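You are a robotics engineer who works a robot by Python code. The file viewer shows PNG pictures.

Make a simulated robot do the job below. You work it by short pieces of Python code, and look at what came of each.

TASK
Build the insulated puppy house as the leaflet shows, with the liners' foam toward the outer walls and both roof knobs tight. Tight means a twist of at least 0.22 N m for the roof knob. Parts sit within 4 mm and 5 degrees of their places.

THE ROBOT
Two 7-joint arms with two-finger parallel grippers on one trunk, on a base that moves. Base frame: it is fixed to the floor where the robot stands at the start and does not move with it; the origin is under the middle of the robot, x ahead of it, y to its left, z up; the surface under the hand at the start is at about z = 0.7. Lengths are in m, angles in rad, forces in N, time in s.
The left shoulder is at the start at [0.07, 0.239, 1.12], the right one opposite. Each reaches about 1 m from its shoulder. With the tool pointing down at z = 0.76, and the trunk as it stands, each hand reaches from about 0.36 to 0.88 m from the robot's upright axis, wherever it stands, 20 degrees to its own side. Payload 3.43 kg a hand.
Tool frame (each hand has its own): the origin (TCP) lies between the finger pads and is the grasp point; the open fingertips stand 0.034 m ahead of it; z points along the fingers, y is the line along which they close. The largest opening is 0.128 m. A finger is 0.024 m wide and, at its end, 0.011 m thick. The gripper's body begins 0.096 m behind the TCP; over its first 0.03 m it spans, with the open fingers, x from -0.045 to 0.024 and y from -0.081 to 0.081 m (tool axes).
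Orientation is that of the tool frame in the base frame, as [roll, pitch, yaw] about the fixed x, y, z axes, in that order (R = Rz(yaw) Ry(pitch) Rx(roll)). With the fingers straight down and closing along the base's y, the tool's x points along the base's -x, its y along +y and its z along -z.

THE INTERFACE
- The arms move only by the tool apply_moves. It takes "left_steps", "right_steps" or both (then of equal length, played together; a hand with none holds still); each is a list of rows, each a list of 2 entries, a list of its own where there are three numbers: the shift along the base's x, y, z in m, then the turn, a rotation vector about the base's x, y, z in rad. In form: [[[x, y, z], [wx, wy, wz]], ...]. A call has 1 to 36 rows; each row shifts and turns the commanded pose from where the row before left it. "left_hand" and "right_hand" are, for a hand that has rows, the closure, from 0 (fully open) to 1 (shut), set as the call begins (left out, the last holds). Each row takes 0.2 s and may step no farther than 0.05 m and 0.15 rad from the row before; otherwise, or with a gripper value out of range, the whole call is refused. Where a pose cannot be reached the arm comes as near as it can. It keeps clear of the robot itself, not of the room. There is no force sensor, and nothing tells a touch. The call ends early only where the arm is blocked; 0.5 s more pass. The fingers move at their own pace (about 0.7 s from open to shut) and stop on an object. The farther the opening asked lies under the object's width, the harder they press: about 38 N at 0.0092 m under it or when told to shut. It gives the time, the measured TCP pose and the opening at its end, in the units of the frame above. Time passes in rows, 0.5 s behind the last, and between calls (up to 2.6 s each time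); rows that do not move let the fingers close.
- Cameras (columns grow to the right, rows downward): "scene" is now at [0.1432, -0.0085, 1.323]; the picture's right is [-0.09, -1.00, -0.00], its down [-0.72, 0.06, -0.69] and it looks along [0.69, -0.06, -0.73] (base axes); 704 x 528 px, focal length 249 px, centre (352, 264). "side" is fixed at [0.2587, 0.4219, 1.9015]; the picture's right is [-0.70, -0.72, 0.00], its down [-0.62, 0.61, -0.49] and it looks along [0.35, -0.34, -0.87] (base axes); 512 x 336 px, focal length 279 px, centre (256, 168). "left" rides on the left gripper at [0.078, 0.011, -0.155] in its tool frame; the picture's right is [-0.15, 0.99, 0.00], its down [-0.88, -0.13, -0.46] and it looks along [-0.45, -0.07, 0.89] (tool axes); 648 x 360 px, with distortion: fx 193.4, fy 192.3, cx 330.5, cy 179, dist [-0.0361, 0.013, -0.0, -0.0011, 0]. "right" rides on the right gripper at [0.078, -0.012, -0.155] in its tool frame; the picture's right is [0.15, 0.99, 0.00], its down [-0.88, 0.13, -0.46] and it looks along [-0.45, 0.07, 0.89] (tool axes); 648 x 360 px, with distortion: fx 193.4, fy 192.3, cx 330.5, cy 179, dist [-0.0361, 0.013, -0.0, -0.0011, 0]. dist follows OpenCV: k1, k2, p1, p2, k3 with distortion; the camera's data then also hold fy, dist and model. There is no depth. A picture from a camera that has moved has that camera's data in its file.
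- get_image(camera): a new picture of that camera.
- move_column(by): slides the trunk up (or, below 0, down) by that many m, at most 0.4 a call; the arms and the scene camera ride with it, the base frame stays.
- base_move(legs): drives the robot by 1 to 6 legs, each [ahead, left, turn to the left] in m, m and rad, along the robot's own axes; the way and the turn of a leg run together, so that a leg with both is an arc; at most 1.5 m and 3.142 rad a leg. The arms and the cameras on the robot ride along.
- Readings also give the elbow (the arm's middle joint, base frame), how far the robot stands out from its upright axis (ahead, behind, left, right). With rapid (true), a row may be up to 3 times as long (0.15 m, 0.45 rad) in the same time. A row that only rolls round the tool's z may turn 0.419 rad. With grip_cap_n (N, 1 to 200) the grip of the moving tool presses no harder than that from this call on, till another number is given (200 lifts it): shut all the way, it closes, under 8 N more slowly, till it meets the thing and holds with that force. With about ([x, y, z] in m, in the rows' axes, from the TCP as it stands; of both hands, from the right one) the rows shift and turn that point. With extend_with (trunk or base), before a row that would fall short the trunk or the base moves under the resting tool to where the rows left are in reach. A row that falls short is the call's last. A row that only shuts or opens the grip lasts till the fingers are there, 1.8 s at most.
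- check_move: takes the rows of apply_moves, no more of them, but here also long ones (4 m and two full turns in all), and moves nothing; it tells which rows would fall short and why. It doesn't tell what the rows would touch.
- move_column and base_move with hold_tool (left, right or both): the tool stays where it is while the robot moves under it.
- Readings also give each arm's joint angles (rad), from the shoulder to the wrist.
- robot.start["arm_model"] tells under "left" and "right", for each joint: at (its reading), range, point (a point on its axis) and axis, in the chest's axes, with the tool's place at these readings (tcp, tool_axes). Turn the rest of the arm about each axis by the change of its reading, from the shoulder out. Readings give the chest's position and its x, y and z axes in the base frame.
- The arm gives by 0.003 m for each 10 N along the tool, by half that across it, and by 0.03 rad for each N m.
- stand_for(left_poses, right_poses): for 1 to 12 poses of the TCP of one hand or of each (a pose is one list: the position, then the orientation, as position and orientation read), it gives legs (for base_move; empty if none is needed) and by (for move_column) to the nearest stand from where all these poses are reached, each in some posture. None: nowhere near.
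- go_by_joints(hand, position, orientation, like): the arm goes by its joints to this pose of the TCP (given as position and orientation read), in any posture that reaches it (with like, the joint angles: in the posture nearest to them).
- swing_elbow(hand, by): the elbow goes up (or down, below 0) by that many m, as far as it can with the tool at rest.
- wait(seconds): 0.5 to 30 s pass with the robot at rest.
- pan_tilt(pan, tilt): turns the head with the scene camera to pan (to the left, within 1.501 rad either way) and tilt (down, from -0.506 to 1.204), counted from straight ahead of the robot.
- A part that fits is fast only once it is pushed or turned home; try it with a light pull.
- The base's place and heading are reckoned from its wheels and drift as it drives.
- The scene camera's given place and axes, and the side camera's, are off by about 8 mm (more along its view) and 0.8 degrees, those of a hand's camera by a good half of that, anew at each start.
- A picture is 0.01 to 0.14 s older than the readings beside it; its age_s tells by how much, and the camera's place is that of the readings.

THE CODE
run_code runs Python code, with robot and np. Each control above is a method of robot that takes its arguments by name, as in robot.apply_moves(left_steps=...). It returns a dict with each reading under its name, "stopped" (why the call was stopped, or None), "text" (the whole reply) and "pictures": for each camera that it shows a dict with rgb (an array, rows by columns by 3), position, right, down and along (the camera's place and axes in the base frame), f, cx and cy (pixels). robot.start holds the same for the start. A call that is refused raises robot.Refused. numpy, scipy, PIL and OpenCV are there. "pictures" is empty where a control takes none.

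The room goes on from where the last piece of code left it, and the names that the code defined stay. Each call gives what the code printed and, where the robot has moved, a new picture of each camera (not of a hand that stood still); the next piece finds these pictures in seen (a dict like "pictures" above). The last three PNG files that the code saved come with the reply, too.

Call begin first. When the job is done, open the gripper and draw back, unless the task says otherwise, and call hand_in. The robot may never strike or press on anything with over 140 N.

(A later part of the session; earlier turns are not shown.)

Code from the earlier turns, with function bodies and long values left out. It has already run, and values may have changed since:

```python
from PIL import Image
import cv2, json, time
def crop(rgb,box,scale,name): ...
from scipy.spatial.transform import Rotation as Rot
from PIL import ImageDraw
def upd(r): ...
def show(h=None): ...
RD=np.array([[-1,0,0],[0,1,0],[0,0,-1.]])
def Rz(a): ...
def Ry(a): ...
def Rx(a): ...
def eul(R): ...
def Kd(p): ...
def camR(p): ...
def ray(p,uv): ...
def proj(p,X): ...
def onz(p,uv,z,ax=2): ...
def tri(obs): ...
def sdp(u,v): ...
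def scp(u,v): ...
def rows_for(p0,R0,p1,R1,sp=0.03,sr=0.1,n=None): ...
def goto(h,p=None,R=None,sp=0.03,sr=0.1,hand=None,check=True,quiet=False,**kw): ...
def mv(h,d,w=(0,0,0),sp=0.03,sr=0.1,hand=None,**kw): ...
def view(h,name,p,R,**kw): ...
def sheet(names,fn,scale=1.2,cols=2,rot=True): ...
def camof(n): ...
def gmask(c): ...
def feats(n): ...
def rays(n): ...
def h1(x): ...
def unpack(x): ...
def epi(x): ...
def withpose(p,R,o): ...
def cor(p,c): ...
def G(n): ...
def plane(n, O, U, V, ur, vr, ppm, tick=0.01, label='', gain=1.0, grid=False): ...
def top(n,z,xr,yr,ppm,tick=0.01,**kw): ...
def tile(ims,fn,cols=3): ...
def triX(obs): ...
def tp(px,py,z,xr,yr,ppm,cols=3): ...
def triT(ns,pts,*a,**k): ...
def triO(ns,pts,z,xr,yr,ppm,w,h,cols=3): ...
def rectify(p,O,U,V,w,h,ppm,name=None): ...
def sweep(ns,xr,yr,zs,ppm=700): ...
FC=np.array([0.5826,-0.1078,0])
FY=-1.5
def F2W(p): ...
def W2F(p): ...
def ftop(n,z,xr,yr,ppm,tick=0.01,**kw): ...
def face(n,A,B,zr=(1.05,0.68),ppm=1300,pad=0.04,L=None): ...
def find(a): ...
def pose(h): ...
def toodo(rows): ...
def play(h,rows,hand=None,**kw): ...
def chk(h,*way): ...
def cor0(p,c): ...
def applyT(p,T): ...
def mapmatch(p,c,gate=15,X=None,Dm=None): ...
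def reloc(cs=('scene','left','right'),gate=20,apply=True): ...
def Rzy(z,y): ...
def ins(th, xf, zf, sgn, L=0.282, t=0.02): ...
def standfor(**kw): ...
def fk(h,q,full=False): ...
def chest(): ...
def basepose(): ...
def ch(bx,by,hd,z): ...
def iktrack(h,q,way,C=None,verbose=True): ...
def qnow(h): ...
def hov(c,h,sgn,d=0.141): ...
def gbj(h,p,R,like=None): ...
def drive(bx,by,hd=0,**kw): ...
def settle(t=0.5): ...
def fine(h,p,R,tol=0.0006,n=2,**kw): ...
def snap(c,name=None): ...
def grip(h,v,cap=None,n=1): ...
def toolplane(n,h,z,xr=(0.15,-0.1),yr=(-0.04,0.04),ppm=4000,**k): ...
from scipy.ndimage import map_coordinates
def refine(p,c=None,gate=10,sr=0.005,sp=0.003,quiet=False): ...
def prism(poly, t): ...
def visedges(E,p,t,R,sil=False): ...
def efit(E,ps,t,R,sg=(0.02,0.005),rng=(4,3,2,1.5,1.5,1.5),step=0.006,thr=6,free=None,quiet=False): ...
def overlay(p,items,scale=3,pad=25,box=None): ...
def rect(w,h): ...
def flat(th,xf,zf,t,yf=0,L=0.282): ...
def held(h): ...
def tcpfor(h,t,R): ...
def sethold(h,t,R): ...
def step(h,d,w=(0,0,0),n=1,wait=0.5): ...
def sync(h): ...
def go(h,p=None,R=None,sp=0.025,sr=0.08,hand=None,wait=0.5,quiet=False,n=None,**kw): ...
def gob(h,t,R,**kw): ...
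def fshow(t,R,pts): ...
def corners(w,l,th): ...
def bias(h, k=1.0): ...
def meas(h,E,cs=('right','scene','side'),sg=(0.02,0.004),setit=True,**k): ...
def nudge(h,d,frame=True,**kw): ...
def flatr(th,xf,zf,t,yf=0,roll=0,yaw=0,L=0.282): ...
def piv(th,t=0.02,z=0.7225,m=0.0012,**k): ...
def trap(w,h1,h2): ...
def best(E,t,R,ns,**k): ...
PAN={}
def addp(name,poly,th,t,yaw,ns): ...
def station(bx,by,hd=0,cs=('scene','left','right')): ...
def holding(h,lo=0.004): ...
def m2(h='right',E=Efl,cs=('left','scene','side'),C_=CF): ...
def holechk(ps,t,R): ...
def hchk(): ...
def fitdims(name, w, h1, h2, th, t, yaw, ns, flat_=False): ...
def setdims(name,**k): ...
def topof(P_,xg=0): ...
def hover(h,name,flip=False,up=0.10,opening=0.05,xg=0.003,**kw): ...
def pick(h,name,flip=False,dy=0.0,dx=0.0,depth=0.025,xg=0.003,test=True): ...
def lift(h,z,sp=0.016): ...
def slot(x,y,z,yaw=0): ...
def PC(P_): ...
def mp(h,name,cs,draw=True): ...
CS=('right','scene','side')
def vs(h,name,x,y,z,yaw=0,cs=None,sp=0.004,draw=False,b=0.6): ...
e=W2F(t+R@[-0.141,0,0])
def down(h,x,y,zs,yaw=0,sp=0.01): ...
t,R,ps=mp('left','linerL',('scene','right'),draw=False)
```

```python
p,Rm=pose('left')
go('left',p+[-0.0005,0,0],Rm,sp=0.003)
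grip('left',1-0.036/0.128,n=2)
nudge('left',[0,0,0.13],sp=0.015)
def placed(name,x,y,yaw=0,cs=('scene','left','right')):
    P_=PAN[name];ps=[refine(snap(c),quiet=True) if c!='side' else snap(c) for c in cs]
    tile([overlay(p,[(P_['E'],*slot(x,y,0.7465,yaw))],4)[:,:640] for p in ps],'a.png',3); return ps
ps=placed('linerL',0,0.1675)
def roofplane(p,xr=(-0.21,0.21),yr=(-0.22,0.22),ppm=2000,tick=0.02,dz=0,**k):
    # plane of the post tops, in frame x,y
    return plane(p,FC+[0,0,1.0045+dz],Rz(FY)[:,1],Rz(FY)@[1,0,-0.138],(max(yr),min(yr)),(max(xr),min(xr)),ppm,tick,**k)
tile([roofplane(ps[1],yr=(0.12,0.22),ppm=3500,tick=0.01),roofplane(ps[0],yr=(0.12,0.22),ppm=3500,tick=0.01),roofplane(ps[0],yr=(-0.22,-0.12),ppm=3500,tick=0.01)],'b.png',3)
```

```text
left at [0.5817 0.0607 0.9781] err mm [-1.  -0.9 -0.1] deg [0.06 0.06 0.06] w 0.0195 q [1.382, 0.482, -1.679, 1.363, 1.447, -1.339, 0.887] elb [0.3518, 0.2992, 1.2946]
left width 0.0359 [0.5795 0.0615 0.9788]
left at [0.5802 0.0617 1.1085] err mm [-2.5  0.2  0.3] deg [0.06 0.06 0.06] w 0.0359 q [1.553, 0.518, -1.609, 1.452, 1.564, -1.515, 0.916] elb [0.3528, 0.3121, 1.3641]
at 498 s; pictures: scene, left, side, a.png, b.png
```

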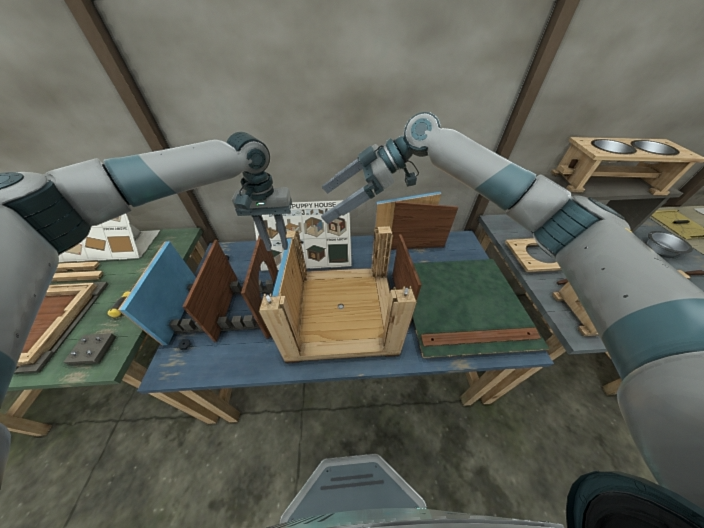

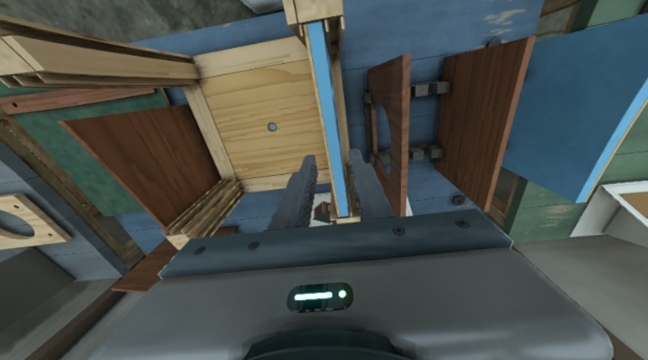

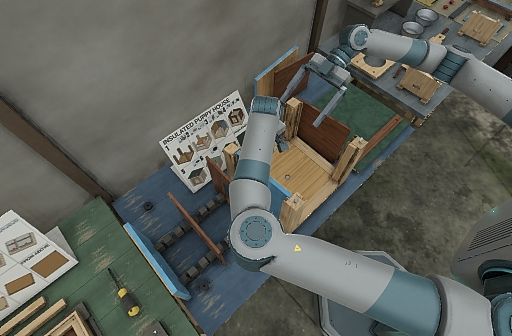

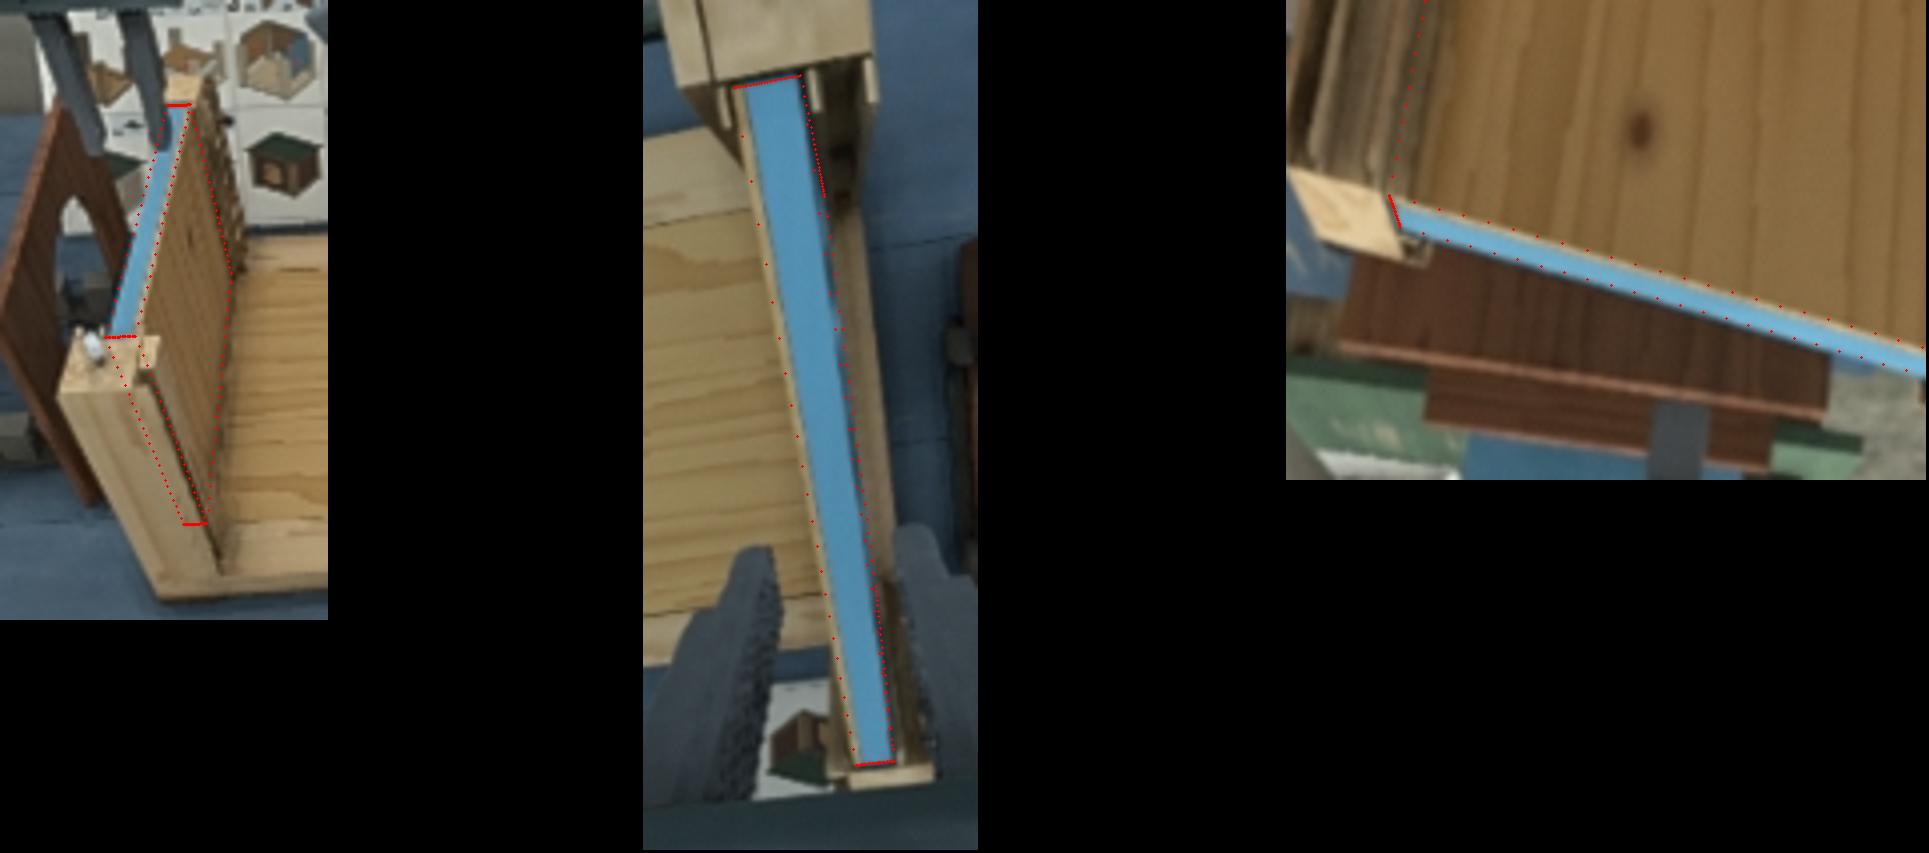

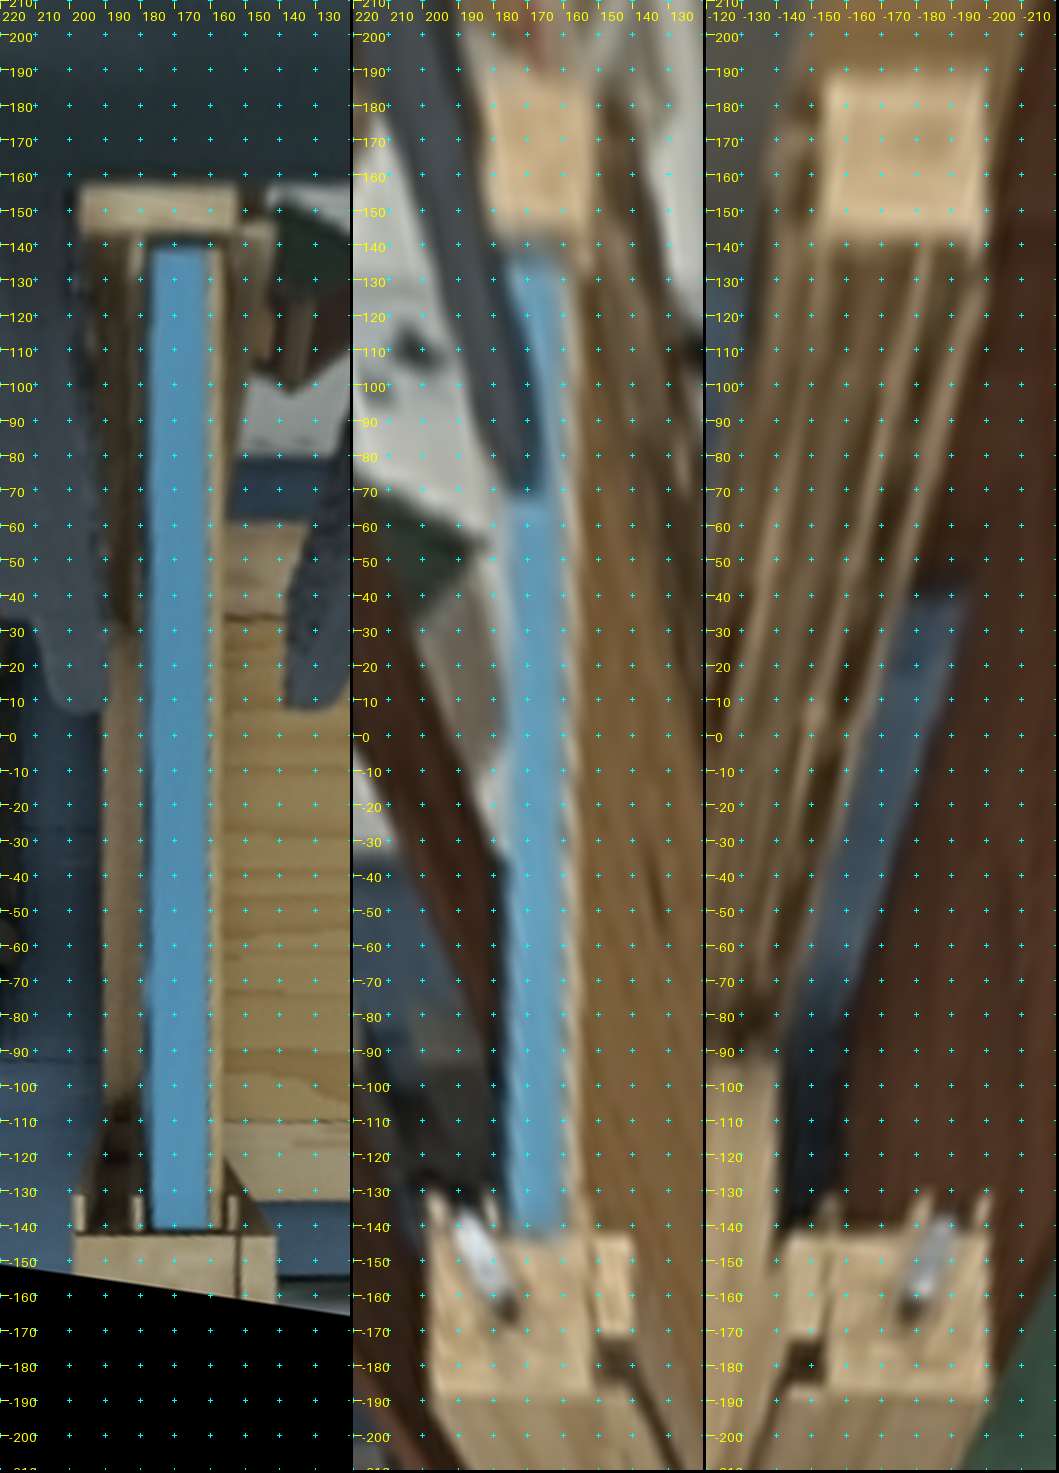

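```python
go('left',[0.54,0.20,1.22],RD,quiet=True,wait=0)
go('right',[0.50,-0.35,1.28],Rx(25)@Rz(70)@RD,quiet=True)
station(0.10,-0.05)
P_=PAN['linerB']
def lookat(h,cam,tgt):
    z=np.array(tgt,float)-cam;z/=np.linalg.norm(z);x=np.array([0,0,-1.]);x-=z*(x@z);x/=np.linalg.norm(x)
    R=np.stack([x,np.cross(z,x),z],1);return np.array(cam)-R@([0.0767,0.0128,-0.1623] if h=='left' else [0.0725,-0.0069,-0.1557]),R
OBS_B=lookat('right',[0.56,-0.50,1.24],[0.74,-0.13,1.02]);print(OBS_B[0])
chk('right',*OBS_B)
Rb_=slot(0,0,0,90)[1]
chk('left',topof(P_)+[0,0,0.1],P_['R'],topof(P_),P_['R'],topof(P_)+[0,0,0.36],P_['R'],[0.74,-0.11,1.29],Rb_,[0.74,-0.11,0.95],Rb_)
hover('left','linerB',xg=0);
```

```text
base [ 0.109  -0.0506 -0.4423]
reloc n [215, 137, 90] med px 0.23 yaw deg 0.010 shift mm [-3.38 -0.59]
reloc n [197, 135, 68] med px 0.19 yaw deg 0.006 shift mm [ 0.06 -0.01]
base [ 0.1056 -0.0513 -0.4264]
[ 0.6288 -0.3428  1.2305]
right 3 rows: every row is in reach
left 21 rows: every row is in reach
left at [0.6491 0.5314 1.045 ] err mm [-0.3  1.   0. ] deg [0.04 0.01 0.05] w 0.0496 q [1.461, 1.307, -1.667, 1.592, 1.534, -1.368, 0.271] elb [0.3312, 0.5913, 1.354]
at 513 s; pictures: scene, right, left, side, a.png
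```

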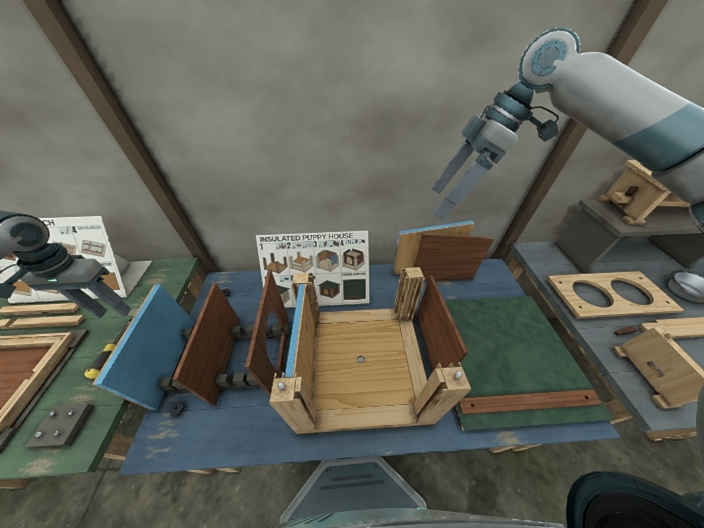

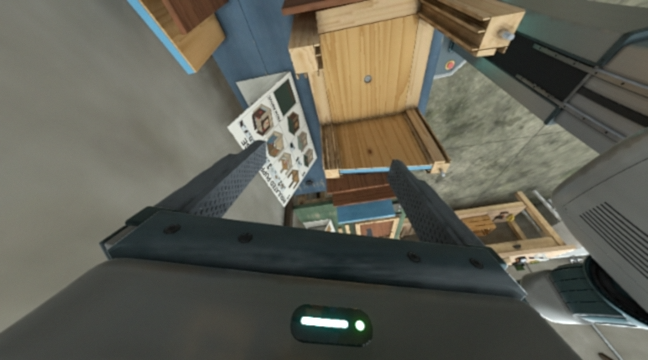

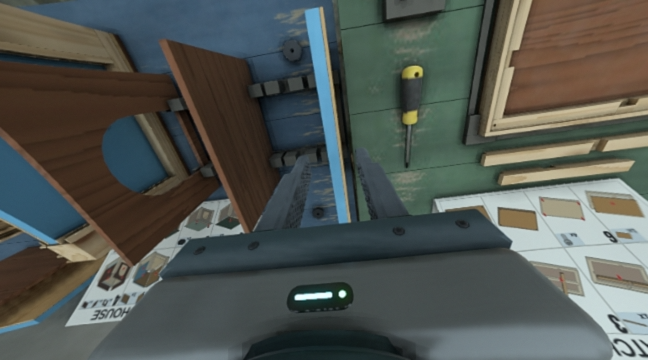

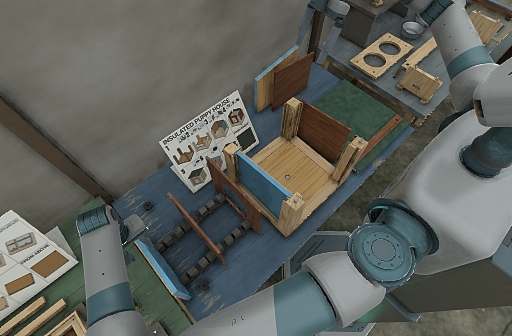

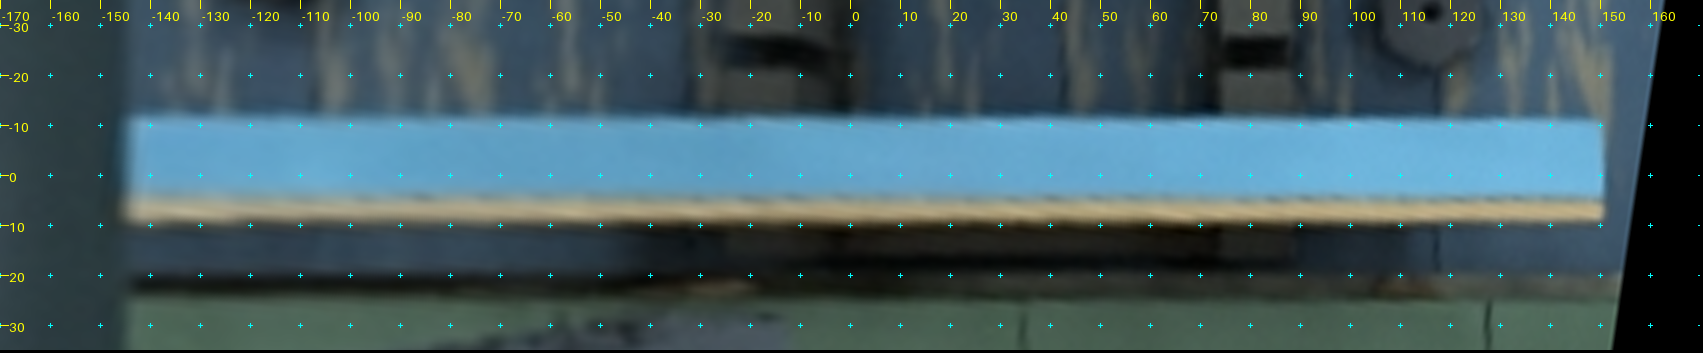

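```python
g,Rt=pick('left','linerB',dy=-0.0012,xg=0)
go('left',g+[0,0,0.06],sp=0.01,quiet=True,wait=0)
lift('left',1.30)
go('left',[0.68,0.25,1.30],Rz(40)@RD,sp=0.018,sr=0.07,quiet=True,wait=0); holding('left')
gob('left',*slot(0.1577,0,1.085,90),sp=0.018,sr=0.07); holding('left')
gob('left',*slot(0.1577,0,1.02,90),sp=0.012)
go('right',*OBS_B)
t,R,ps=mp('left','linerB',CS)
```

```text
left at [0.6496 0.5286 0.9195] err mm [ 0.5 -0.9 -0.5] deg [0.04 0.01 0.05] w 0.0496 q [1.229, 1.216, -1.691, 1.463, 1.491, -1.119, 0.253] elb [0.358, 0.5773, 1.3073]
left width 0.0298 [0.6493 0.5286 0.9195]
left width 0.02 [0.6493 0.5288 0.9195]
hold [ -0.1  -0.5 209.5] [ 0.33 -0.06 -0.06]
left at [ 0.7419 -0.1126  1.2936] err mm [ 1.  -0.8 -0.9] deg [ 0.01  0.05 -0.36] w 0.0199 q [1.85, 0.086, -1.564, 1.278, 1.831, -1.676, 2.749] elb [0.5944, 0.1871, 1.4895]
left at [ 0.7437 -0.112   1.2277] err mm [ 2.8 -0.2 -1.8] deg [ 0.01  0.05 -0.36] w 0.0199 q [1.773, 0.105, -1.618, 1.34, 1.773, -1.588, 2.775] elb [0.6041, 0.1932, 1.4546]
right at [ 0.6283 -0.3441  1.2305] err mm [-0.6 -1.3 -0. ] deg [ 0.15  0.15 -0.01] w 0.1278 q [1.031, 1.454, -1.061, 2.147, 2.171, -0.656, -0.778] elb [0.2455, -0.7176, 1.3417]
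refine right inl 40 / 46 rot [ 0.11 -0.05 -0.01] pos [0.3 0.3 0. ]
refine scene inl 85 / 115 rot [ 0.   -0.01  0.04] pos [ 0.2  0.1 -0.8]
efit n [191, 207, 147] med px 0.20 change (body axes) deg [0.31 0.08 0.23] mm [ 1.6 -1.8 -0.3] sd [0.1  0.11 0.1 ] [0.3 0.3 0.2]
hold [  1.6  -2.4 209.2] [0.64 0.02 0.16]
botT [ 160.7 -152.7 1018.4]
botS [ 163.8  149.3 1018. ]
topT [ 159.6 -152.3 1253.4]
topS [ 162.7  149.6 1253. ]
at 545 s; pictures: scene, right, left, side, a.png
```

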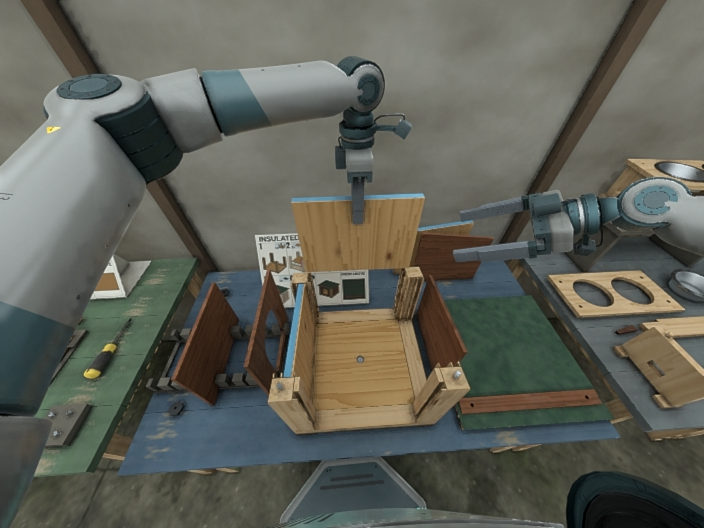

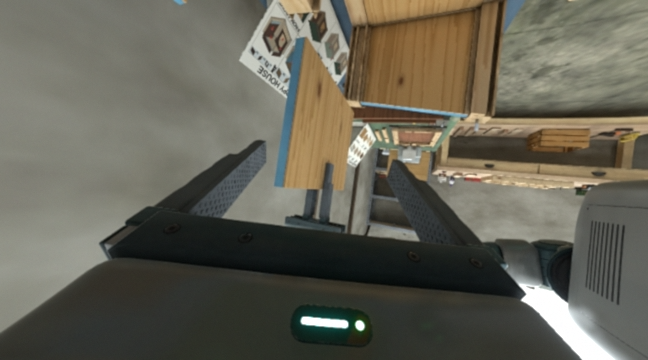

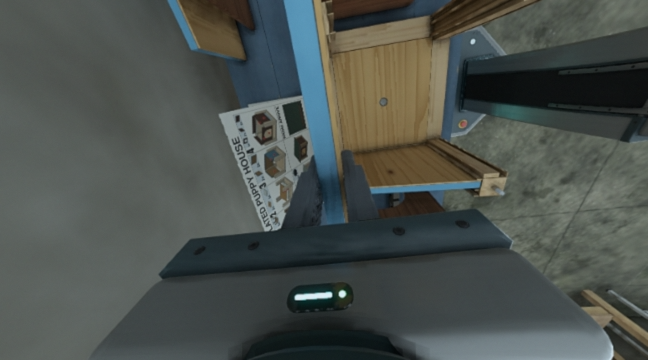

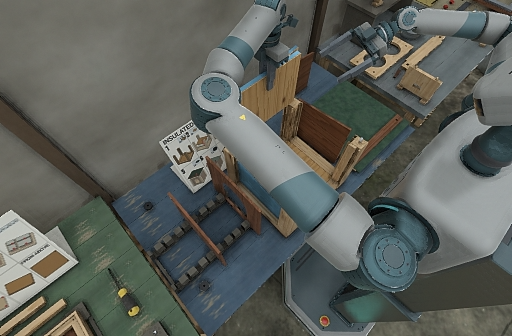

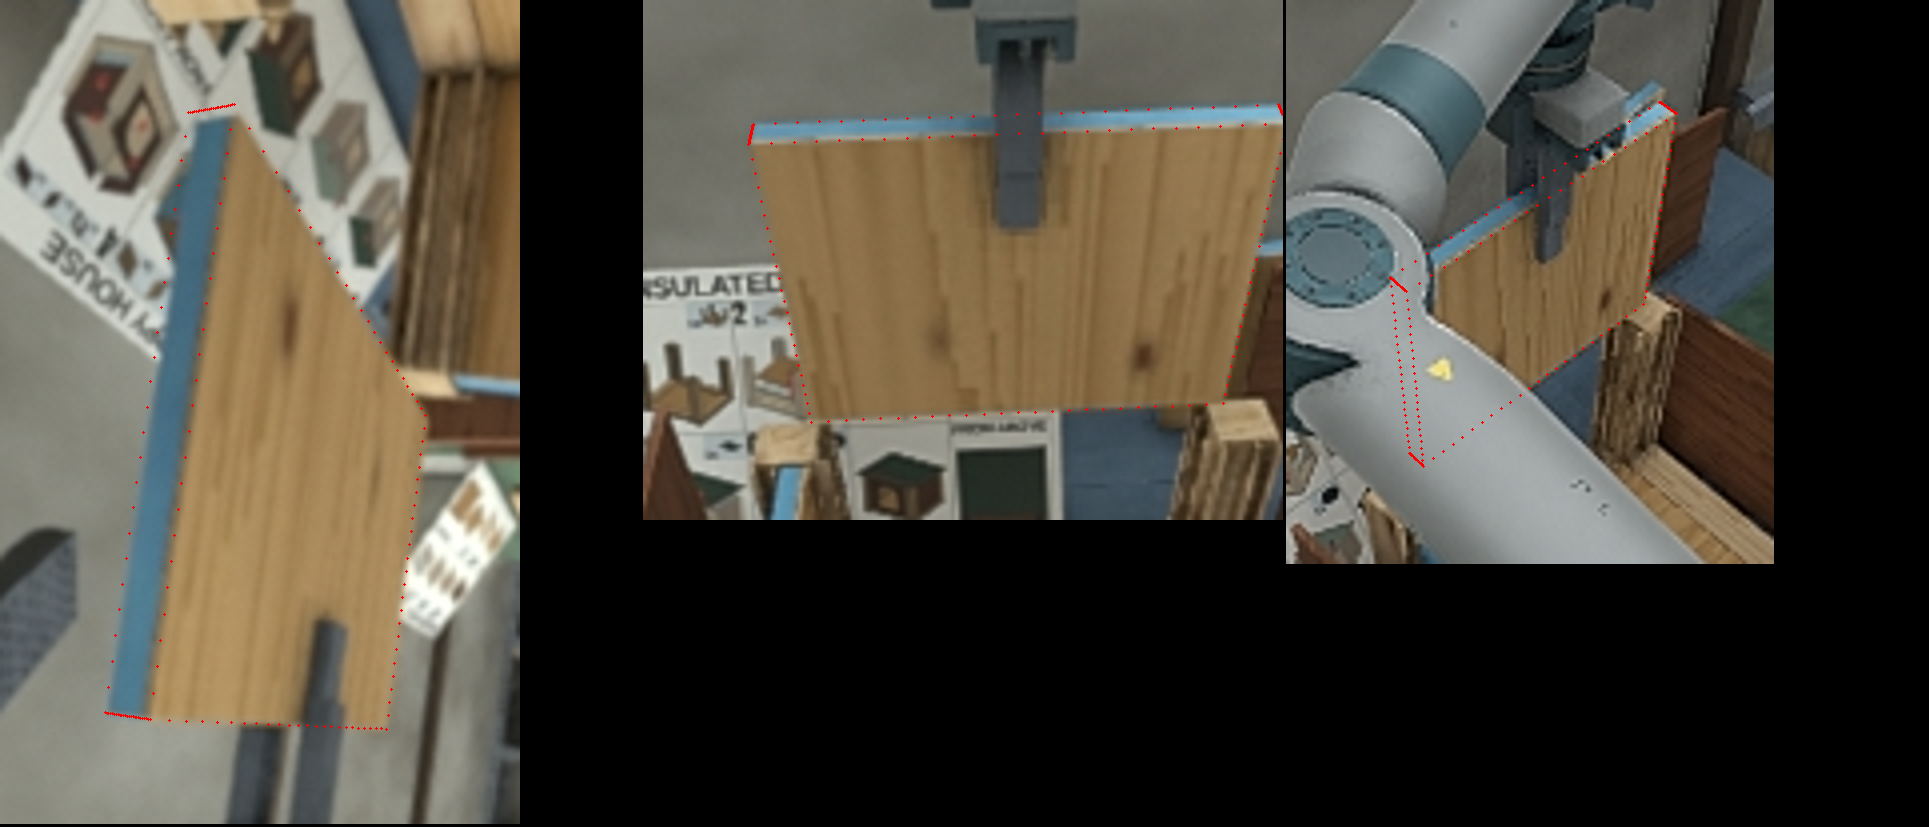

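```python
def zt(x): return 1.0045-0.138*x
def frame_pts():
    L=[]
    def seg(a,b,n=8):
        for s in np.linspace(0,1,n): q=np.array(a)*(1-s)+np.array(b)*s; L.append(F2W([q[0],q[1],zt(q[0])]))
    for sx in(1,-1):
        for sy in(1,-1):
            c=[(0.1432,0.1532),(0.1885,0.1532),(0.1885,0.1985),(0.1432,0.1985)]
            for i in range(4): seg(np.array(c[i])*[sx,sy],np.array(c[(i+1)%4])*[sx,sy])
            for y in(0.197,0.181,0.154): seg([sx*0.1432,sy*y],[sx*0.1318,sy*y],3)
            for x_ in((0.187,0.1712,0.1444) if sx>0 else (0.187,0.1712,0.1444)): seg([sx*x_,sy*0.1532],[sx*x_,sy*0.1416],3)
    return np.array(L)
FP=frame_pts()
def zoom(p,X,half=30,scale=9,items=()):
    u=proj(p,X)[0];box=(int(u[0]-half),int(u[1]-half),int(u[0]+half),int(u[1]+half))
    im=Image.fromarray(np.asarray(p['rgb']).astype(np.uint8)).crop(box).resize((2*half*scale,2*half*scale),Image.BICUBIC);d=ImageDraw.Draw(im)
    def dots(U,col):
        for q in (U-box[:2]+0.5)*scale: d.ellipse([q[0]-1.5,q[1]-1.5,q[0]+1.5,q[1]+1.5],fill=col)
    dots(proj(p,FP),(0,255,0))
    for E,t,R in items:
        for e in visedges(E,p,t,R): dots(proj(p,t+(e[0]+np.linspace(0,1,max(3,int(np.linalg.norm(e[1]-e[0])/0.008)))[:,None]*(e[1]-e[0]))@R.T),(255,0,0))
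    return np.array(im)
it=[(P_['E'],t,R)]
A1=F2W([0.158,-0.153,1.0]);A2=F2W([0.158,0.153,1.0])
tile([zoom(ps[0],A1,items=it),zoom(ps[1],A1,items=it),zoom(ps[2],A1,items=it),zoom(ps[0],A2,items=it),zoom(ps[1],A2,items=it),zoom(ps[0],F2W([-0.165,0.175,1.03]))],'a.png',3)
for sub in ([0],[1],[0,1],[0,2]):
    t2,R2=efit(P_['E'],[ps[i] for i in sub],t,R,sg=(0.01,0.004),rng=(5,4,3,2,1.5,1.5),quiet=True); print(sub,[np.round(W2F(t2+R2@np.array(b))*1000,1) for b in list(PC(P_).values())[:2]])
```

```text
[0] [array([ 161.2, -148.8, 1018.3]), array([ 163. ,  153.2, 1018. ])]
[1] [array([ 162. , -153. , 1017.4]), array([ 165.1,  149. , 1017.3])]
[0, 1] [array([ 160.9, -152.7, 1018.4]), array([ 163.9,  149.3, 1018. ])]
[0, 2] [array([ 160.3, -151.7, 1018.5]), array([ 163.4,  150.3, 1018. ])]
at 545 s; pictures: a.png
```

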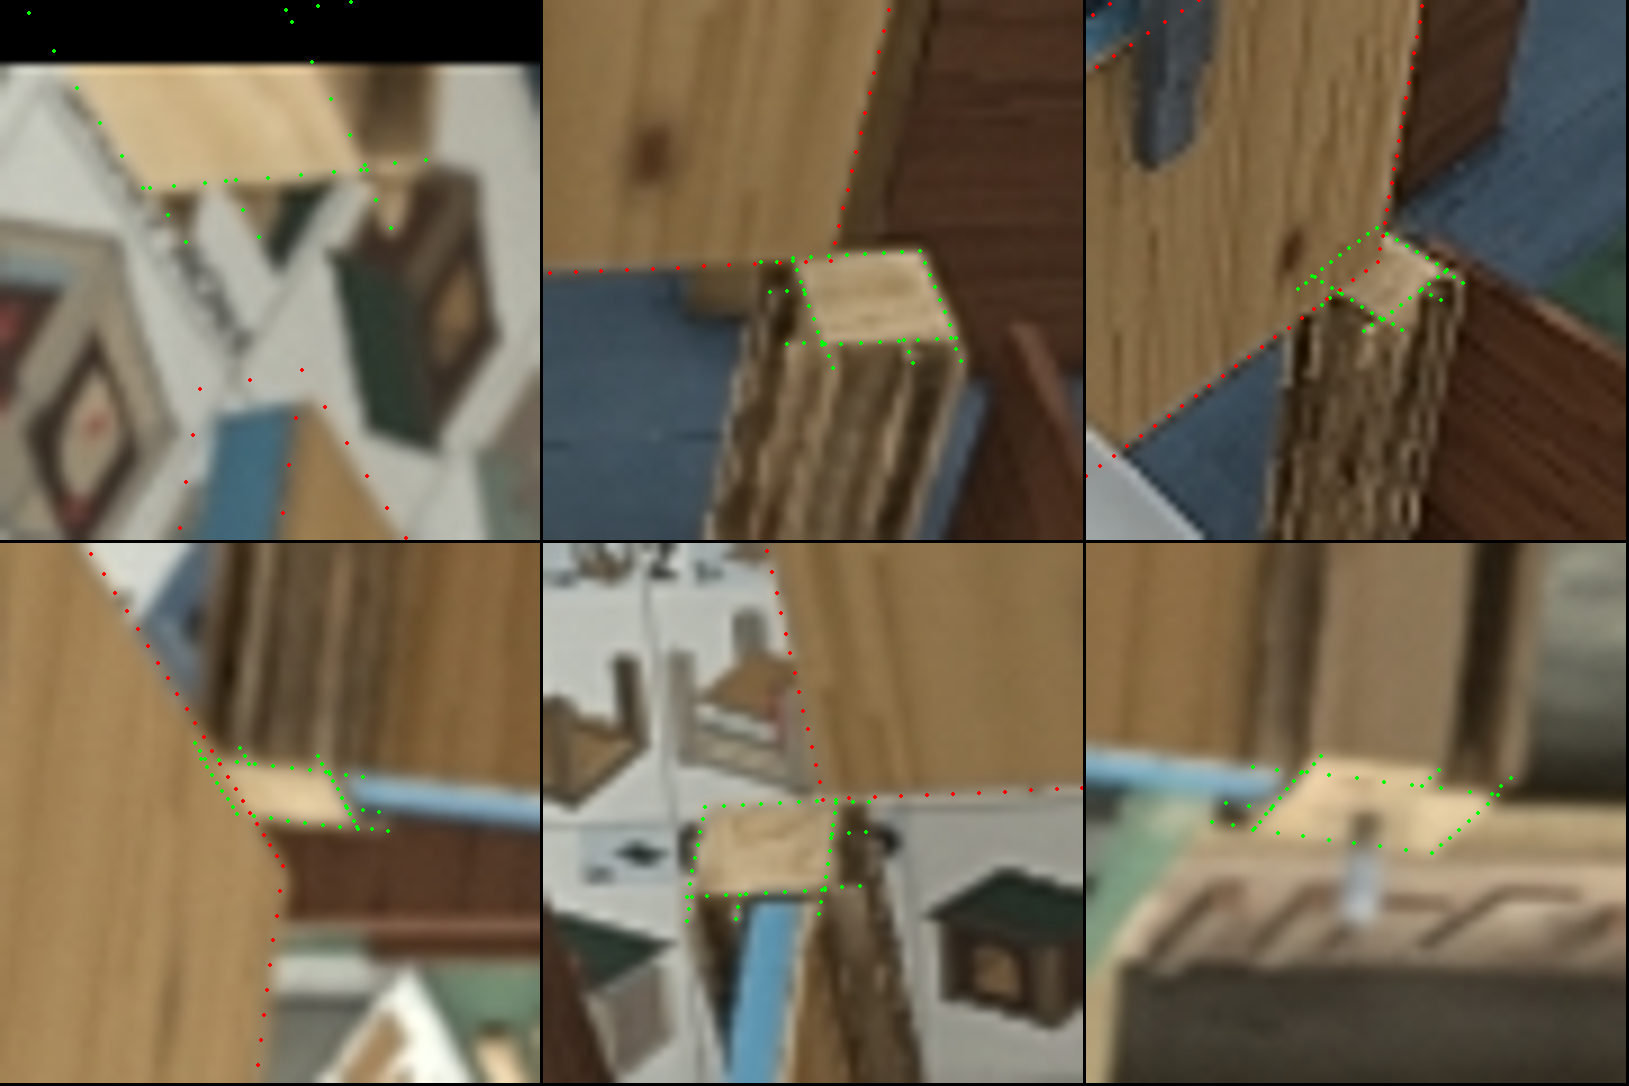

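```python
def ecost(E,ps,t,R,rg=3):
    out=[]
    for p in ps:
        im=cv2.GaussianBlur(np.asarray(p['rgb']).astype(np.float32),(0,0),0.5);row=[]
        for a,b,f1,f2 in visedges(E,p,t,R):
            L=np.linalg.norm(b-a)
            if L<0.03: continue
            B=a+np.linspace(0.05,0.95,40)[:,None]*(b-a);X=t+B@R.T;u=proj(p,X);d=proj(p,X+1e-4*(b-a)@R.T)-u;d/=np.linalg.norm(d,axis=1,keepdims=True);n=np.c_[-d[:,1],d[:,0]]
            cen=proj(p,t+R@np.mean([e[0] for e in E],0))[0];n*=np.sign(((u-cen)*n).sum(1))[:,None]
            ss=np.arange(-rg-.5,rg+.51,0.25);Q=u[:,None]+ss[None,:,None]*n[:,None]
            pr=np.stack([map_coordinates(im[...,c],[Q[...,1],Q[...,0]],order=1) for c in range(3)],-1);g=np.linalg.norm(pr[:,4:]-pr[:,:-4],axis=2);off=ss[2:-2][g.argmax(1)]
            print(p['cam'],np.round(a*1000),np.round(b*1000),'sil' if min(f1,f2)<0 else 'in','outward px',np.round([np.median(off[:13]),np.median(off[13:27]),np.median(off[27:])],2),'mm/px %.1f'%(np.linalg.norm(X.mean(0)-p['position'])/p['f']*1000))
ecost(P_['E'],ps,t,R)
```

```text
right [-151.   10.    0.] [151.  10.   0.] sil outward px [0.75 0.38 0.  ] mm/px 2.5
right [151.  10.   0.] [ 151.   10. -235.] in outward px [ 0.25 -0.5   0.  ] mm/px 1.6
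right [151. -10.   0.] [ 151.  -10. -235.] sil outward px [ 1.25 -1.5  -1.  ] mm/px 1.6
right [ 151.   10. -235.] [-151.   10. -235.] sil outward px [ 0.   -0.38  0.  ] mm/px 2.2
right [-151.   10. -235.] [-151.   10.    0.] sil outward px [0.25 0.12 0.75] mm/px 3.0
scene [-151.   10.    0.] [151.  10.   0.] sil outward px [-0.25  0.25 -0.25] mm/px 2.9
scene [151.  10.   0.] [ 151.   10. -235.] sil outward px [0. 0. 0.] mm/px 2.7
scene [ 151.   10. -235.] [-151.   10. -235.] in outward px [0. 0. 0.] mm/px 2.3
scene [ 151.  -10. -235.] [-151.  -10. -235.] sil outward px [-0.25  0.   -0.25] mm/px 2.4
scene [-151.   10. -235.] [-151.   10.    0.] sil outward px [-0.5  0.   0. ] mm/px 2.6
side [-151.   10.    0.] [151.  10.   0.] sil outward px [1.25 0.   0.25] mm/px 4.0
side [151.  10.   0.] [ 151.   10. -235.] sil outward px [0.25 0.   0.  ] mm/px 4.0
side [ 151.   10. -235.] [-151.   10. -235.] in outward px [0.25 0.25 0.  ] mm/px 3.4
side [ 151.  -10. -235.] [-151.  -10. -235.] sil outward px [-0.25  0.    0.25] mm/px 3.5
side [-151.   10. -235.] [-151.   10.    0.] in outward px [-0.25 -2.62  3.  ] mm/px 3.5
side [-151.  -10. -235.] [-151.  -10.    0.] sil outward px [-2.25  0.    2.75] mm/px 3.5
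at 545 s; pictures: none, as the robot has not moved
```

```python
t,R,ps=vs('left','linerB',0.1577,0.0,0.995,90)
t,R,ps=vs('left','linerB',0.1577,0.0,0.989,90)
it=[(P_['E'],t,R)];A1=F2W([0.158,-0.153,0.985]);A2=F2W([0.158,0.153,0.985])
ps.append(refine(snap('left')))
tile([zoom(ps[0],A1,items=it),zoom(ps[1],A1,items=it),zoom(ps[3],A1,items=it),zoom(ps[0],A2,items=it),zoom(ps[1],A2,items=it),zoom(ps[2],A1,items=it)],'a.png',3)
```

```text
left at [ 0.7408 -0.1092  1.2055] err mm [0.5 1.2 1.3] deg [-0.2  -0.32 -0.13] w 0.0199 q [1.74, 0.113, -1.632, 1.363, 1.747, -1.562, 2.796] elb [0.6073, 0.1955, 1.4413]
refine right inl 35 / 40 rot [ 0.07 -0.05  0.03] pos [ 0.1 -0.1  0.5]
refine scene inl 83 / 107 rot [-0.01  0.    0.04] pos [ 0.3  0.3 -0.7]
efit n [192, 205, 155] med px 0.22 change (body axes) deg [-0.27 -0.3  -0.17] mm [-0.2  0.3  1.6] sd [0.09 0.13 0.1 ] [0.4 0.3 0.3]
hold [  1.4  -2.  210.8] [ 0.37 -0.29 -0.  ]
botT [ 159.1 -150.3  994.4]
botS [158.9 151.7 995. ]
topT [ 158.9 -150.8 1229.4]
topS [ 158.7  151.2 1230. ]
left at [ 0.7392 -0.1099  1.2011] err mm [-0.4 -0.5  1.3] deg [ 0.17  0.06 -0.03] w 0.0199 q [1.733, 0.115, -1.634, 1.37, 1.74, -1.557, 2.801] elb [0.6069, 0.1974, 1.4371]
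refine right inl 34 / 39 rot [ 0.07 -0.07  0.02] pos [-0.2 -0.3  0.6]
refine scene inl 75 / 112 rot [0.01 0.01 0.05] pos [ 0.5 -0.1 -0.5]
efit n [196, 205, 158] med px 0.22 change (body axes) deg [ 0.07 -0.12 -0.25] mm [-0.5 -0.4  0.3] sd [0.1  0.13 0.1 ] [0.4 0.3 0.3]
hold [  0.9  -2.5 211.1] [ 0.44 -0.4  -0.25]
botT [ 158.  -150.4  989.3]
botS [156.9 151.6 990.9]
topT [ 158.  -151.5 1224.3]
topS [ 156.9  150.4 1225.9]
refine left inl 66 / 76 rot [0.05 0.04 0.01] pos [-0.8  0.4 -1.4]
at 550 s; pictures: scene, left, side, a.png
```

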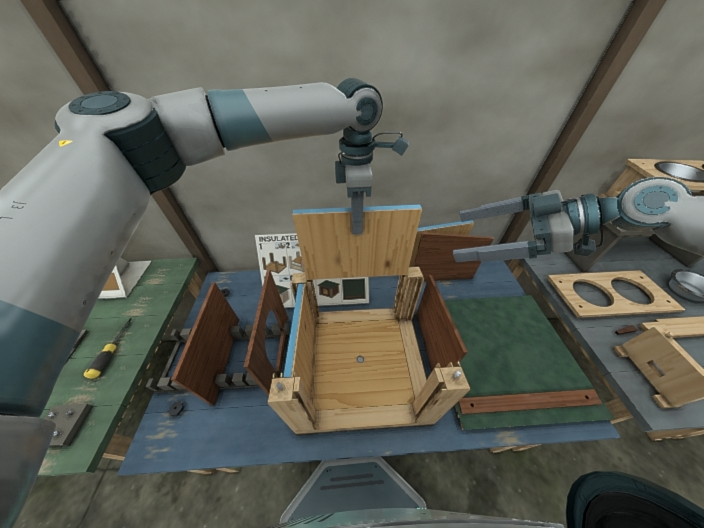

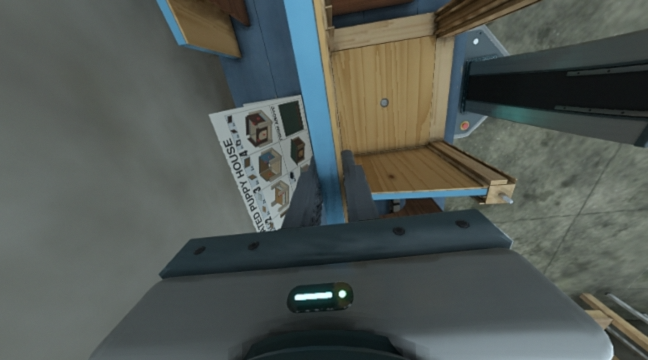

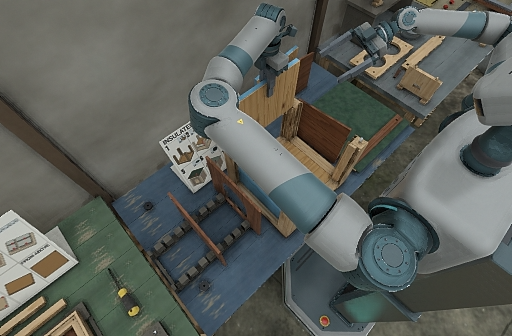

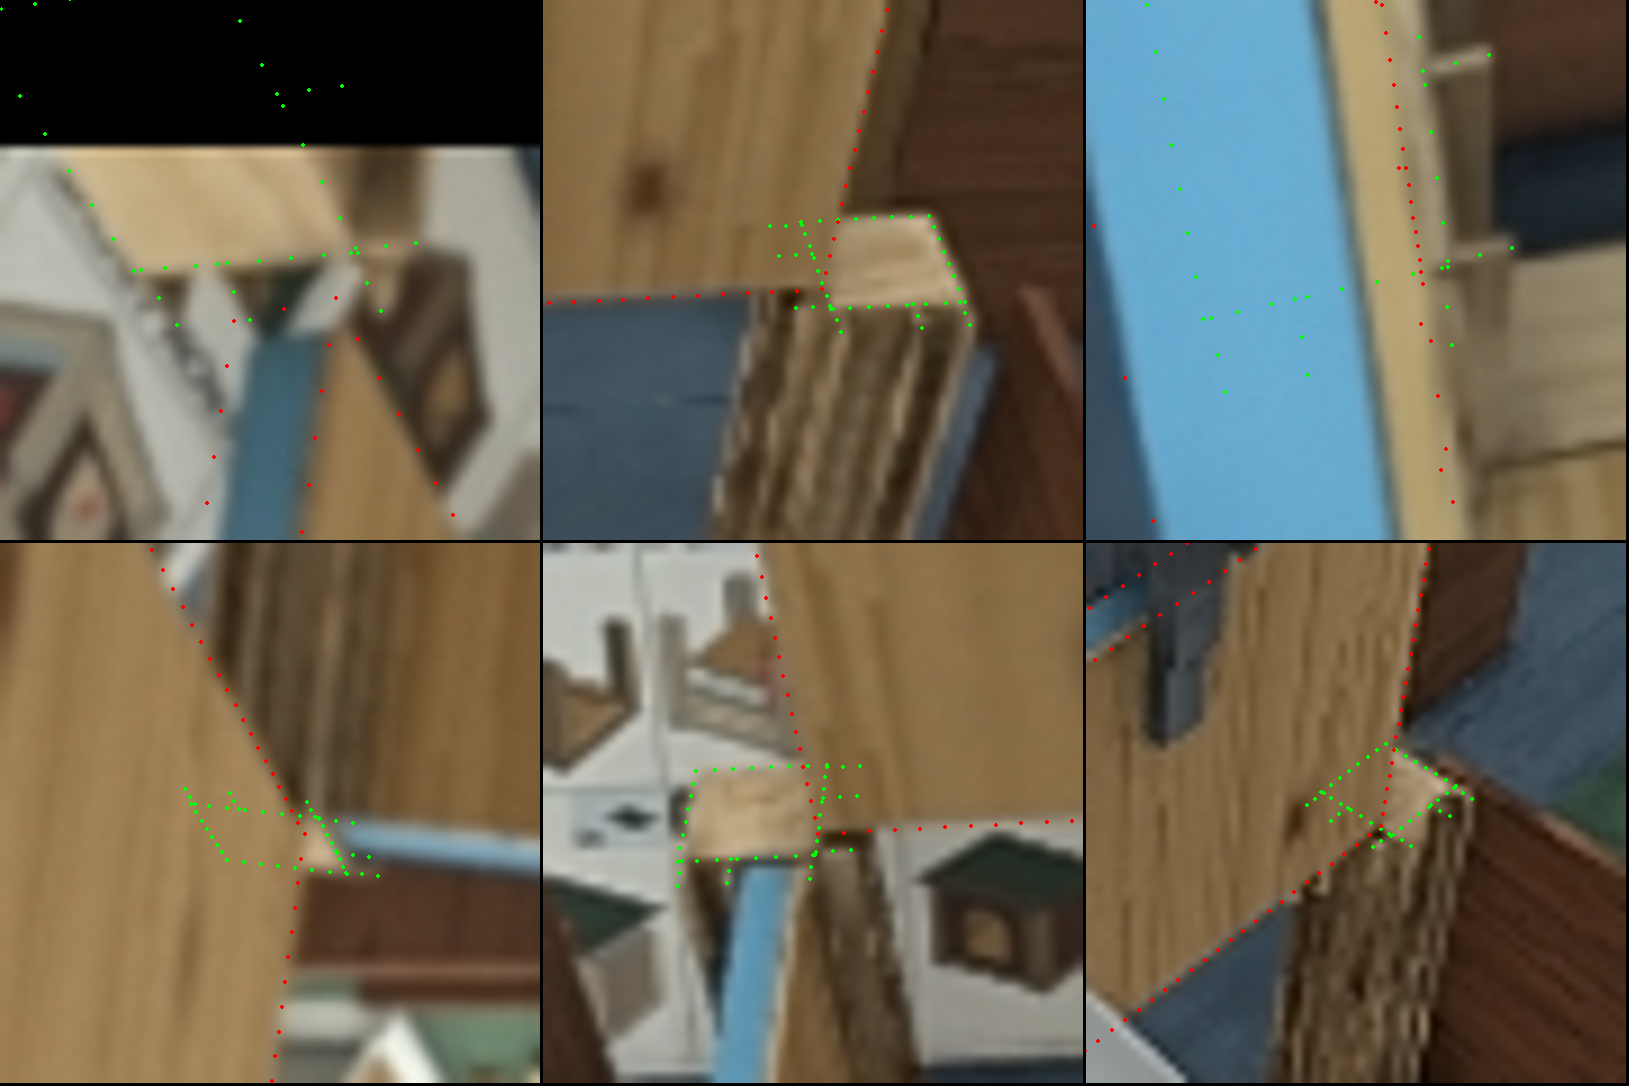

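```python
def enter(h,dz,d=(0,0),sp=0.0025):
    p0,R0=pose(h); nudge(h,[d[0],d[1],-dz],sp=sp,quiet=True); p1,R1=pose(h)
    print('entered mm',np.round(Rz(-FY)@(p1-p0)*1000,1),'of',dz*1000,'turn deg',np.round(Rot.from_matrix(R1@R0.T).as_rotvec(degrees=True),2))
enter('left',0.014,(0.0004,-0.0003))
t,R,ps=meas('left',P_['E'],cs=CS,setit=False); fshow(t,R,PC(P_))
it=[(P_['E'],t,R)]
tile([zoom(ps[0],A1,items=it),zoom(ps[1],A1,items=it),zoom(ps[1],A2,items=it)],'a.png',3)
```

```text
entered mm [  0.7   0.  -14.5] of 14.0 turn deg [-0.   -0.11  0.06]
refine right inl 41 / 46 rot [ 0.12  0.06 -0.07] pos [0.1 0.2 0.9]
refine scene inl 85 / 112 rot [-0.   -0.02  0.05] pos [ 0.   0.1 -1. ]
efit n [190, 207, 160] med px 0.23 change (body axes) deg [0.11 0.29 0.24] mm [ 1.1 -0.1 -0.3] sd [0.1  0.14 0.1 ] [0.4 0.3 0.3]
botT [ 158.7 -151.   975.6]
botS [158.5 151.  976.2]
topT [ 157.8 -151.5 1210.6]
topS [ 157.6  150.5 1211.2]
at 553 s; pictures: scene, left, side, a.png
```

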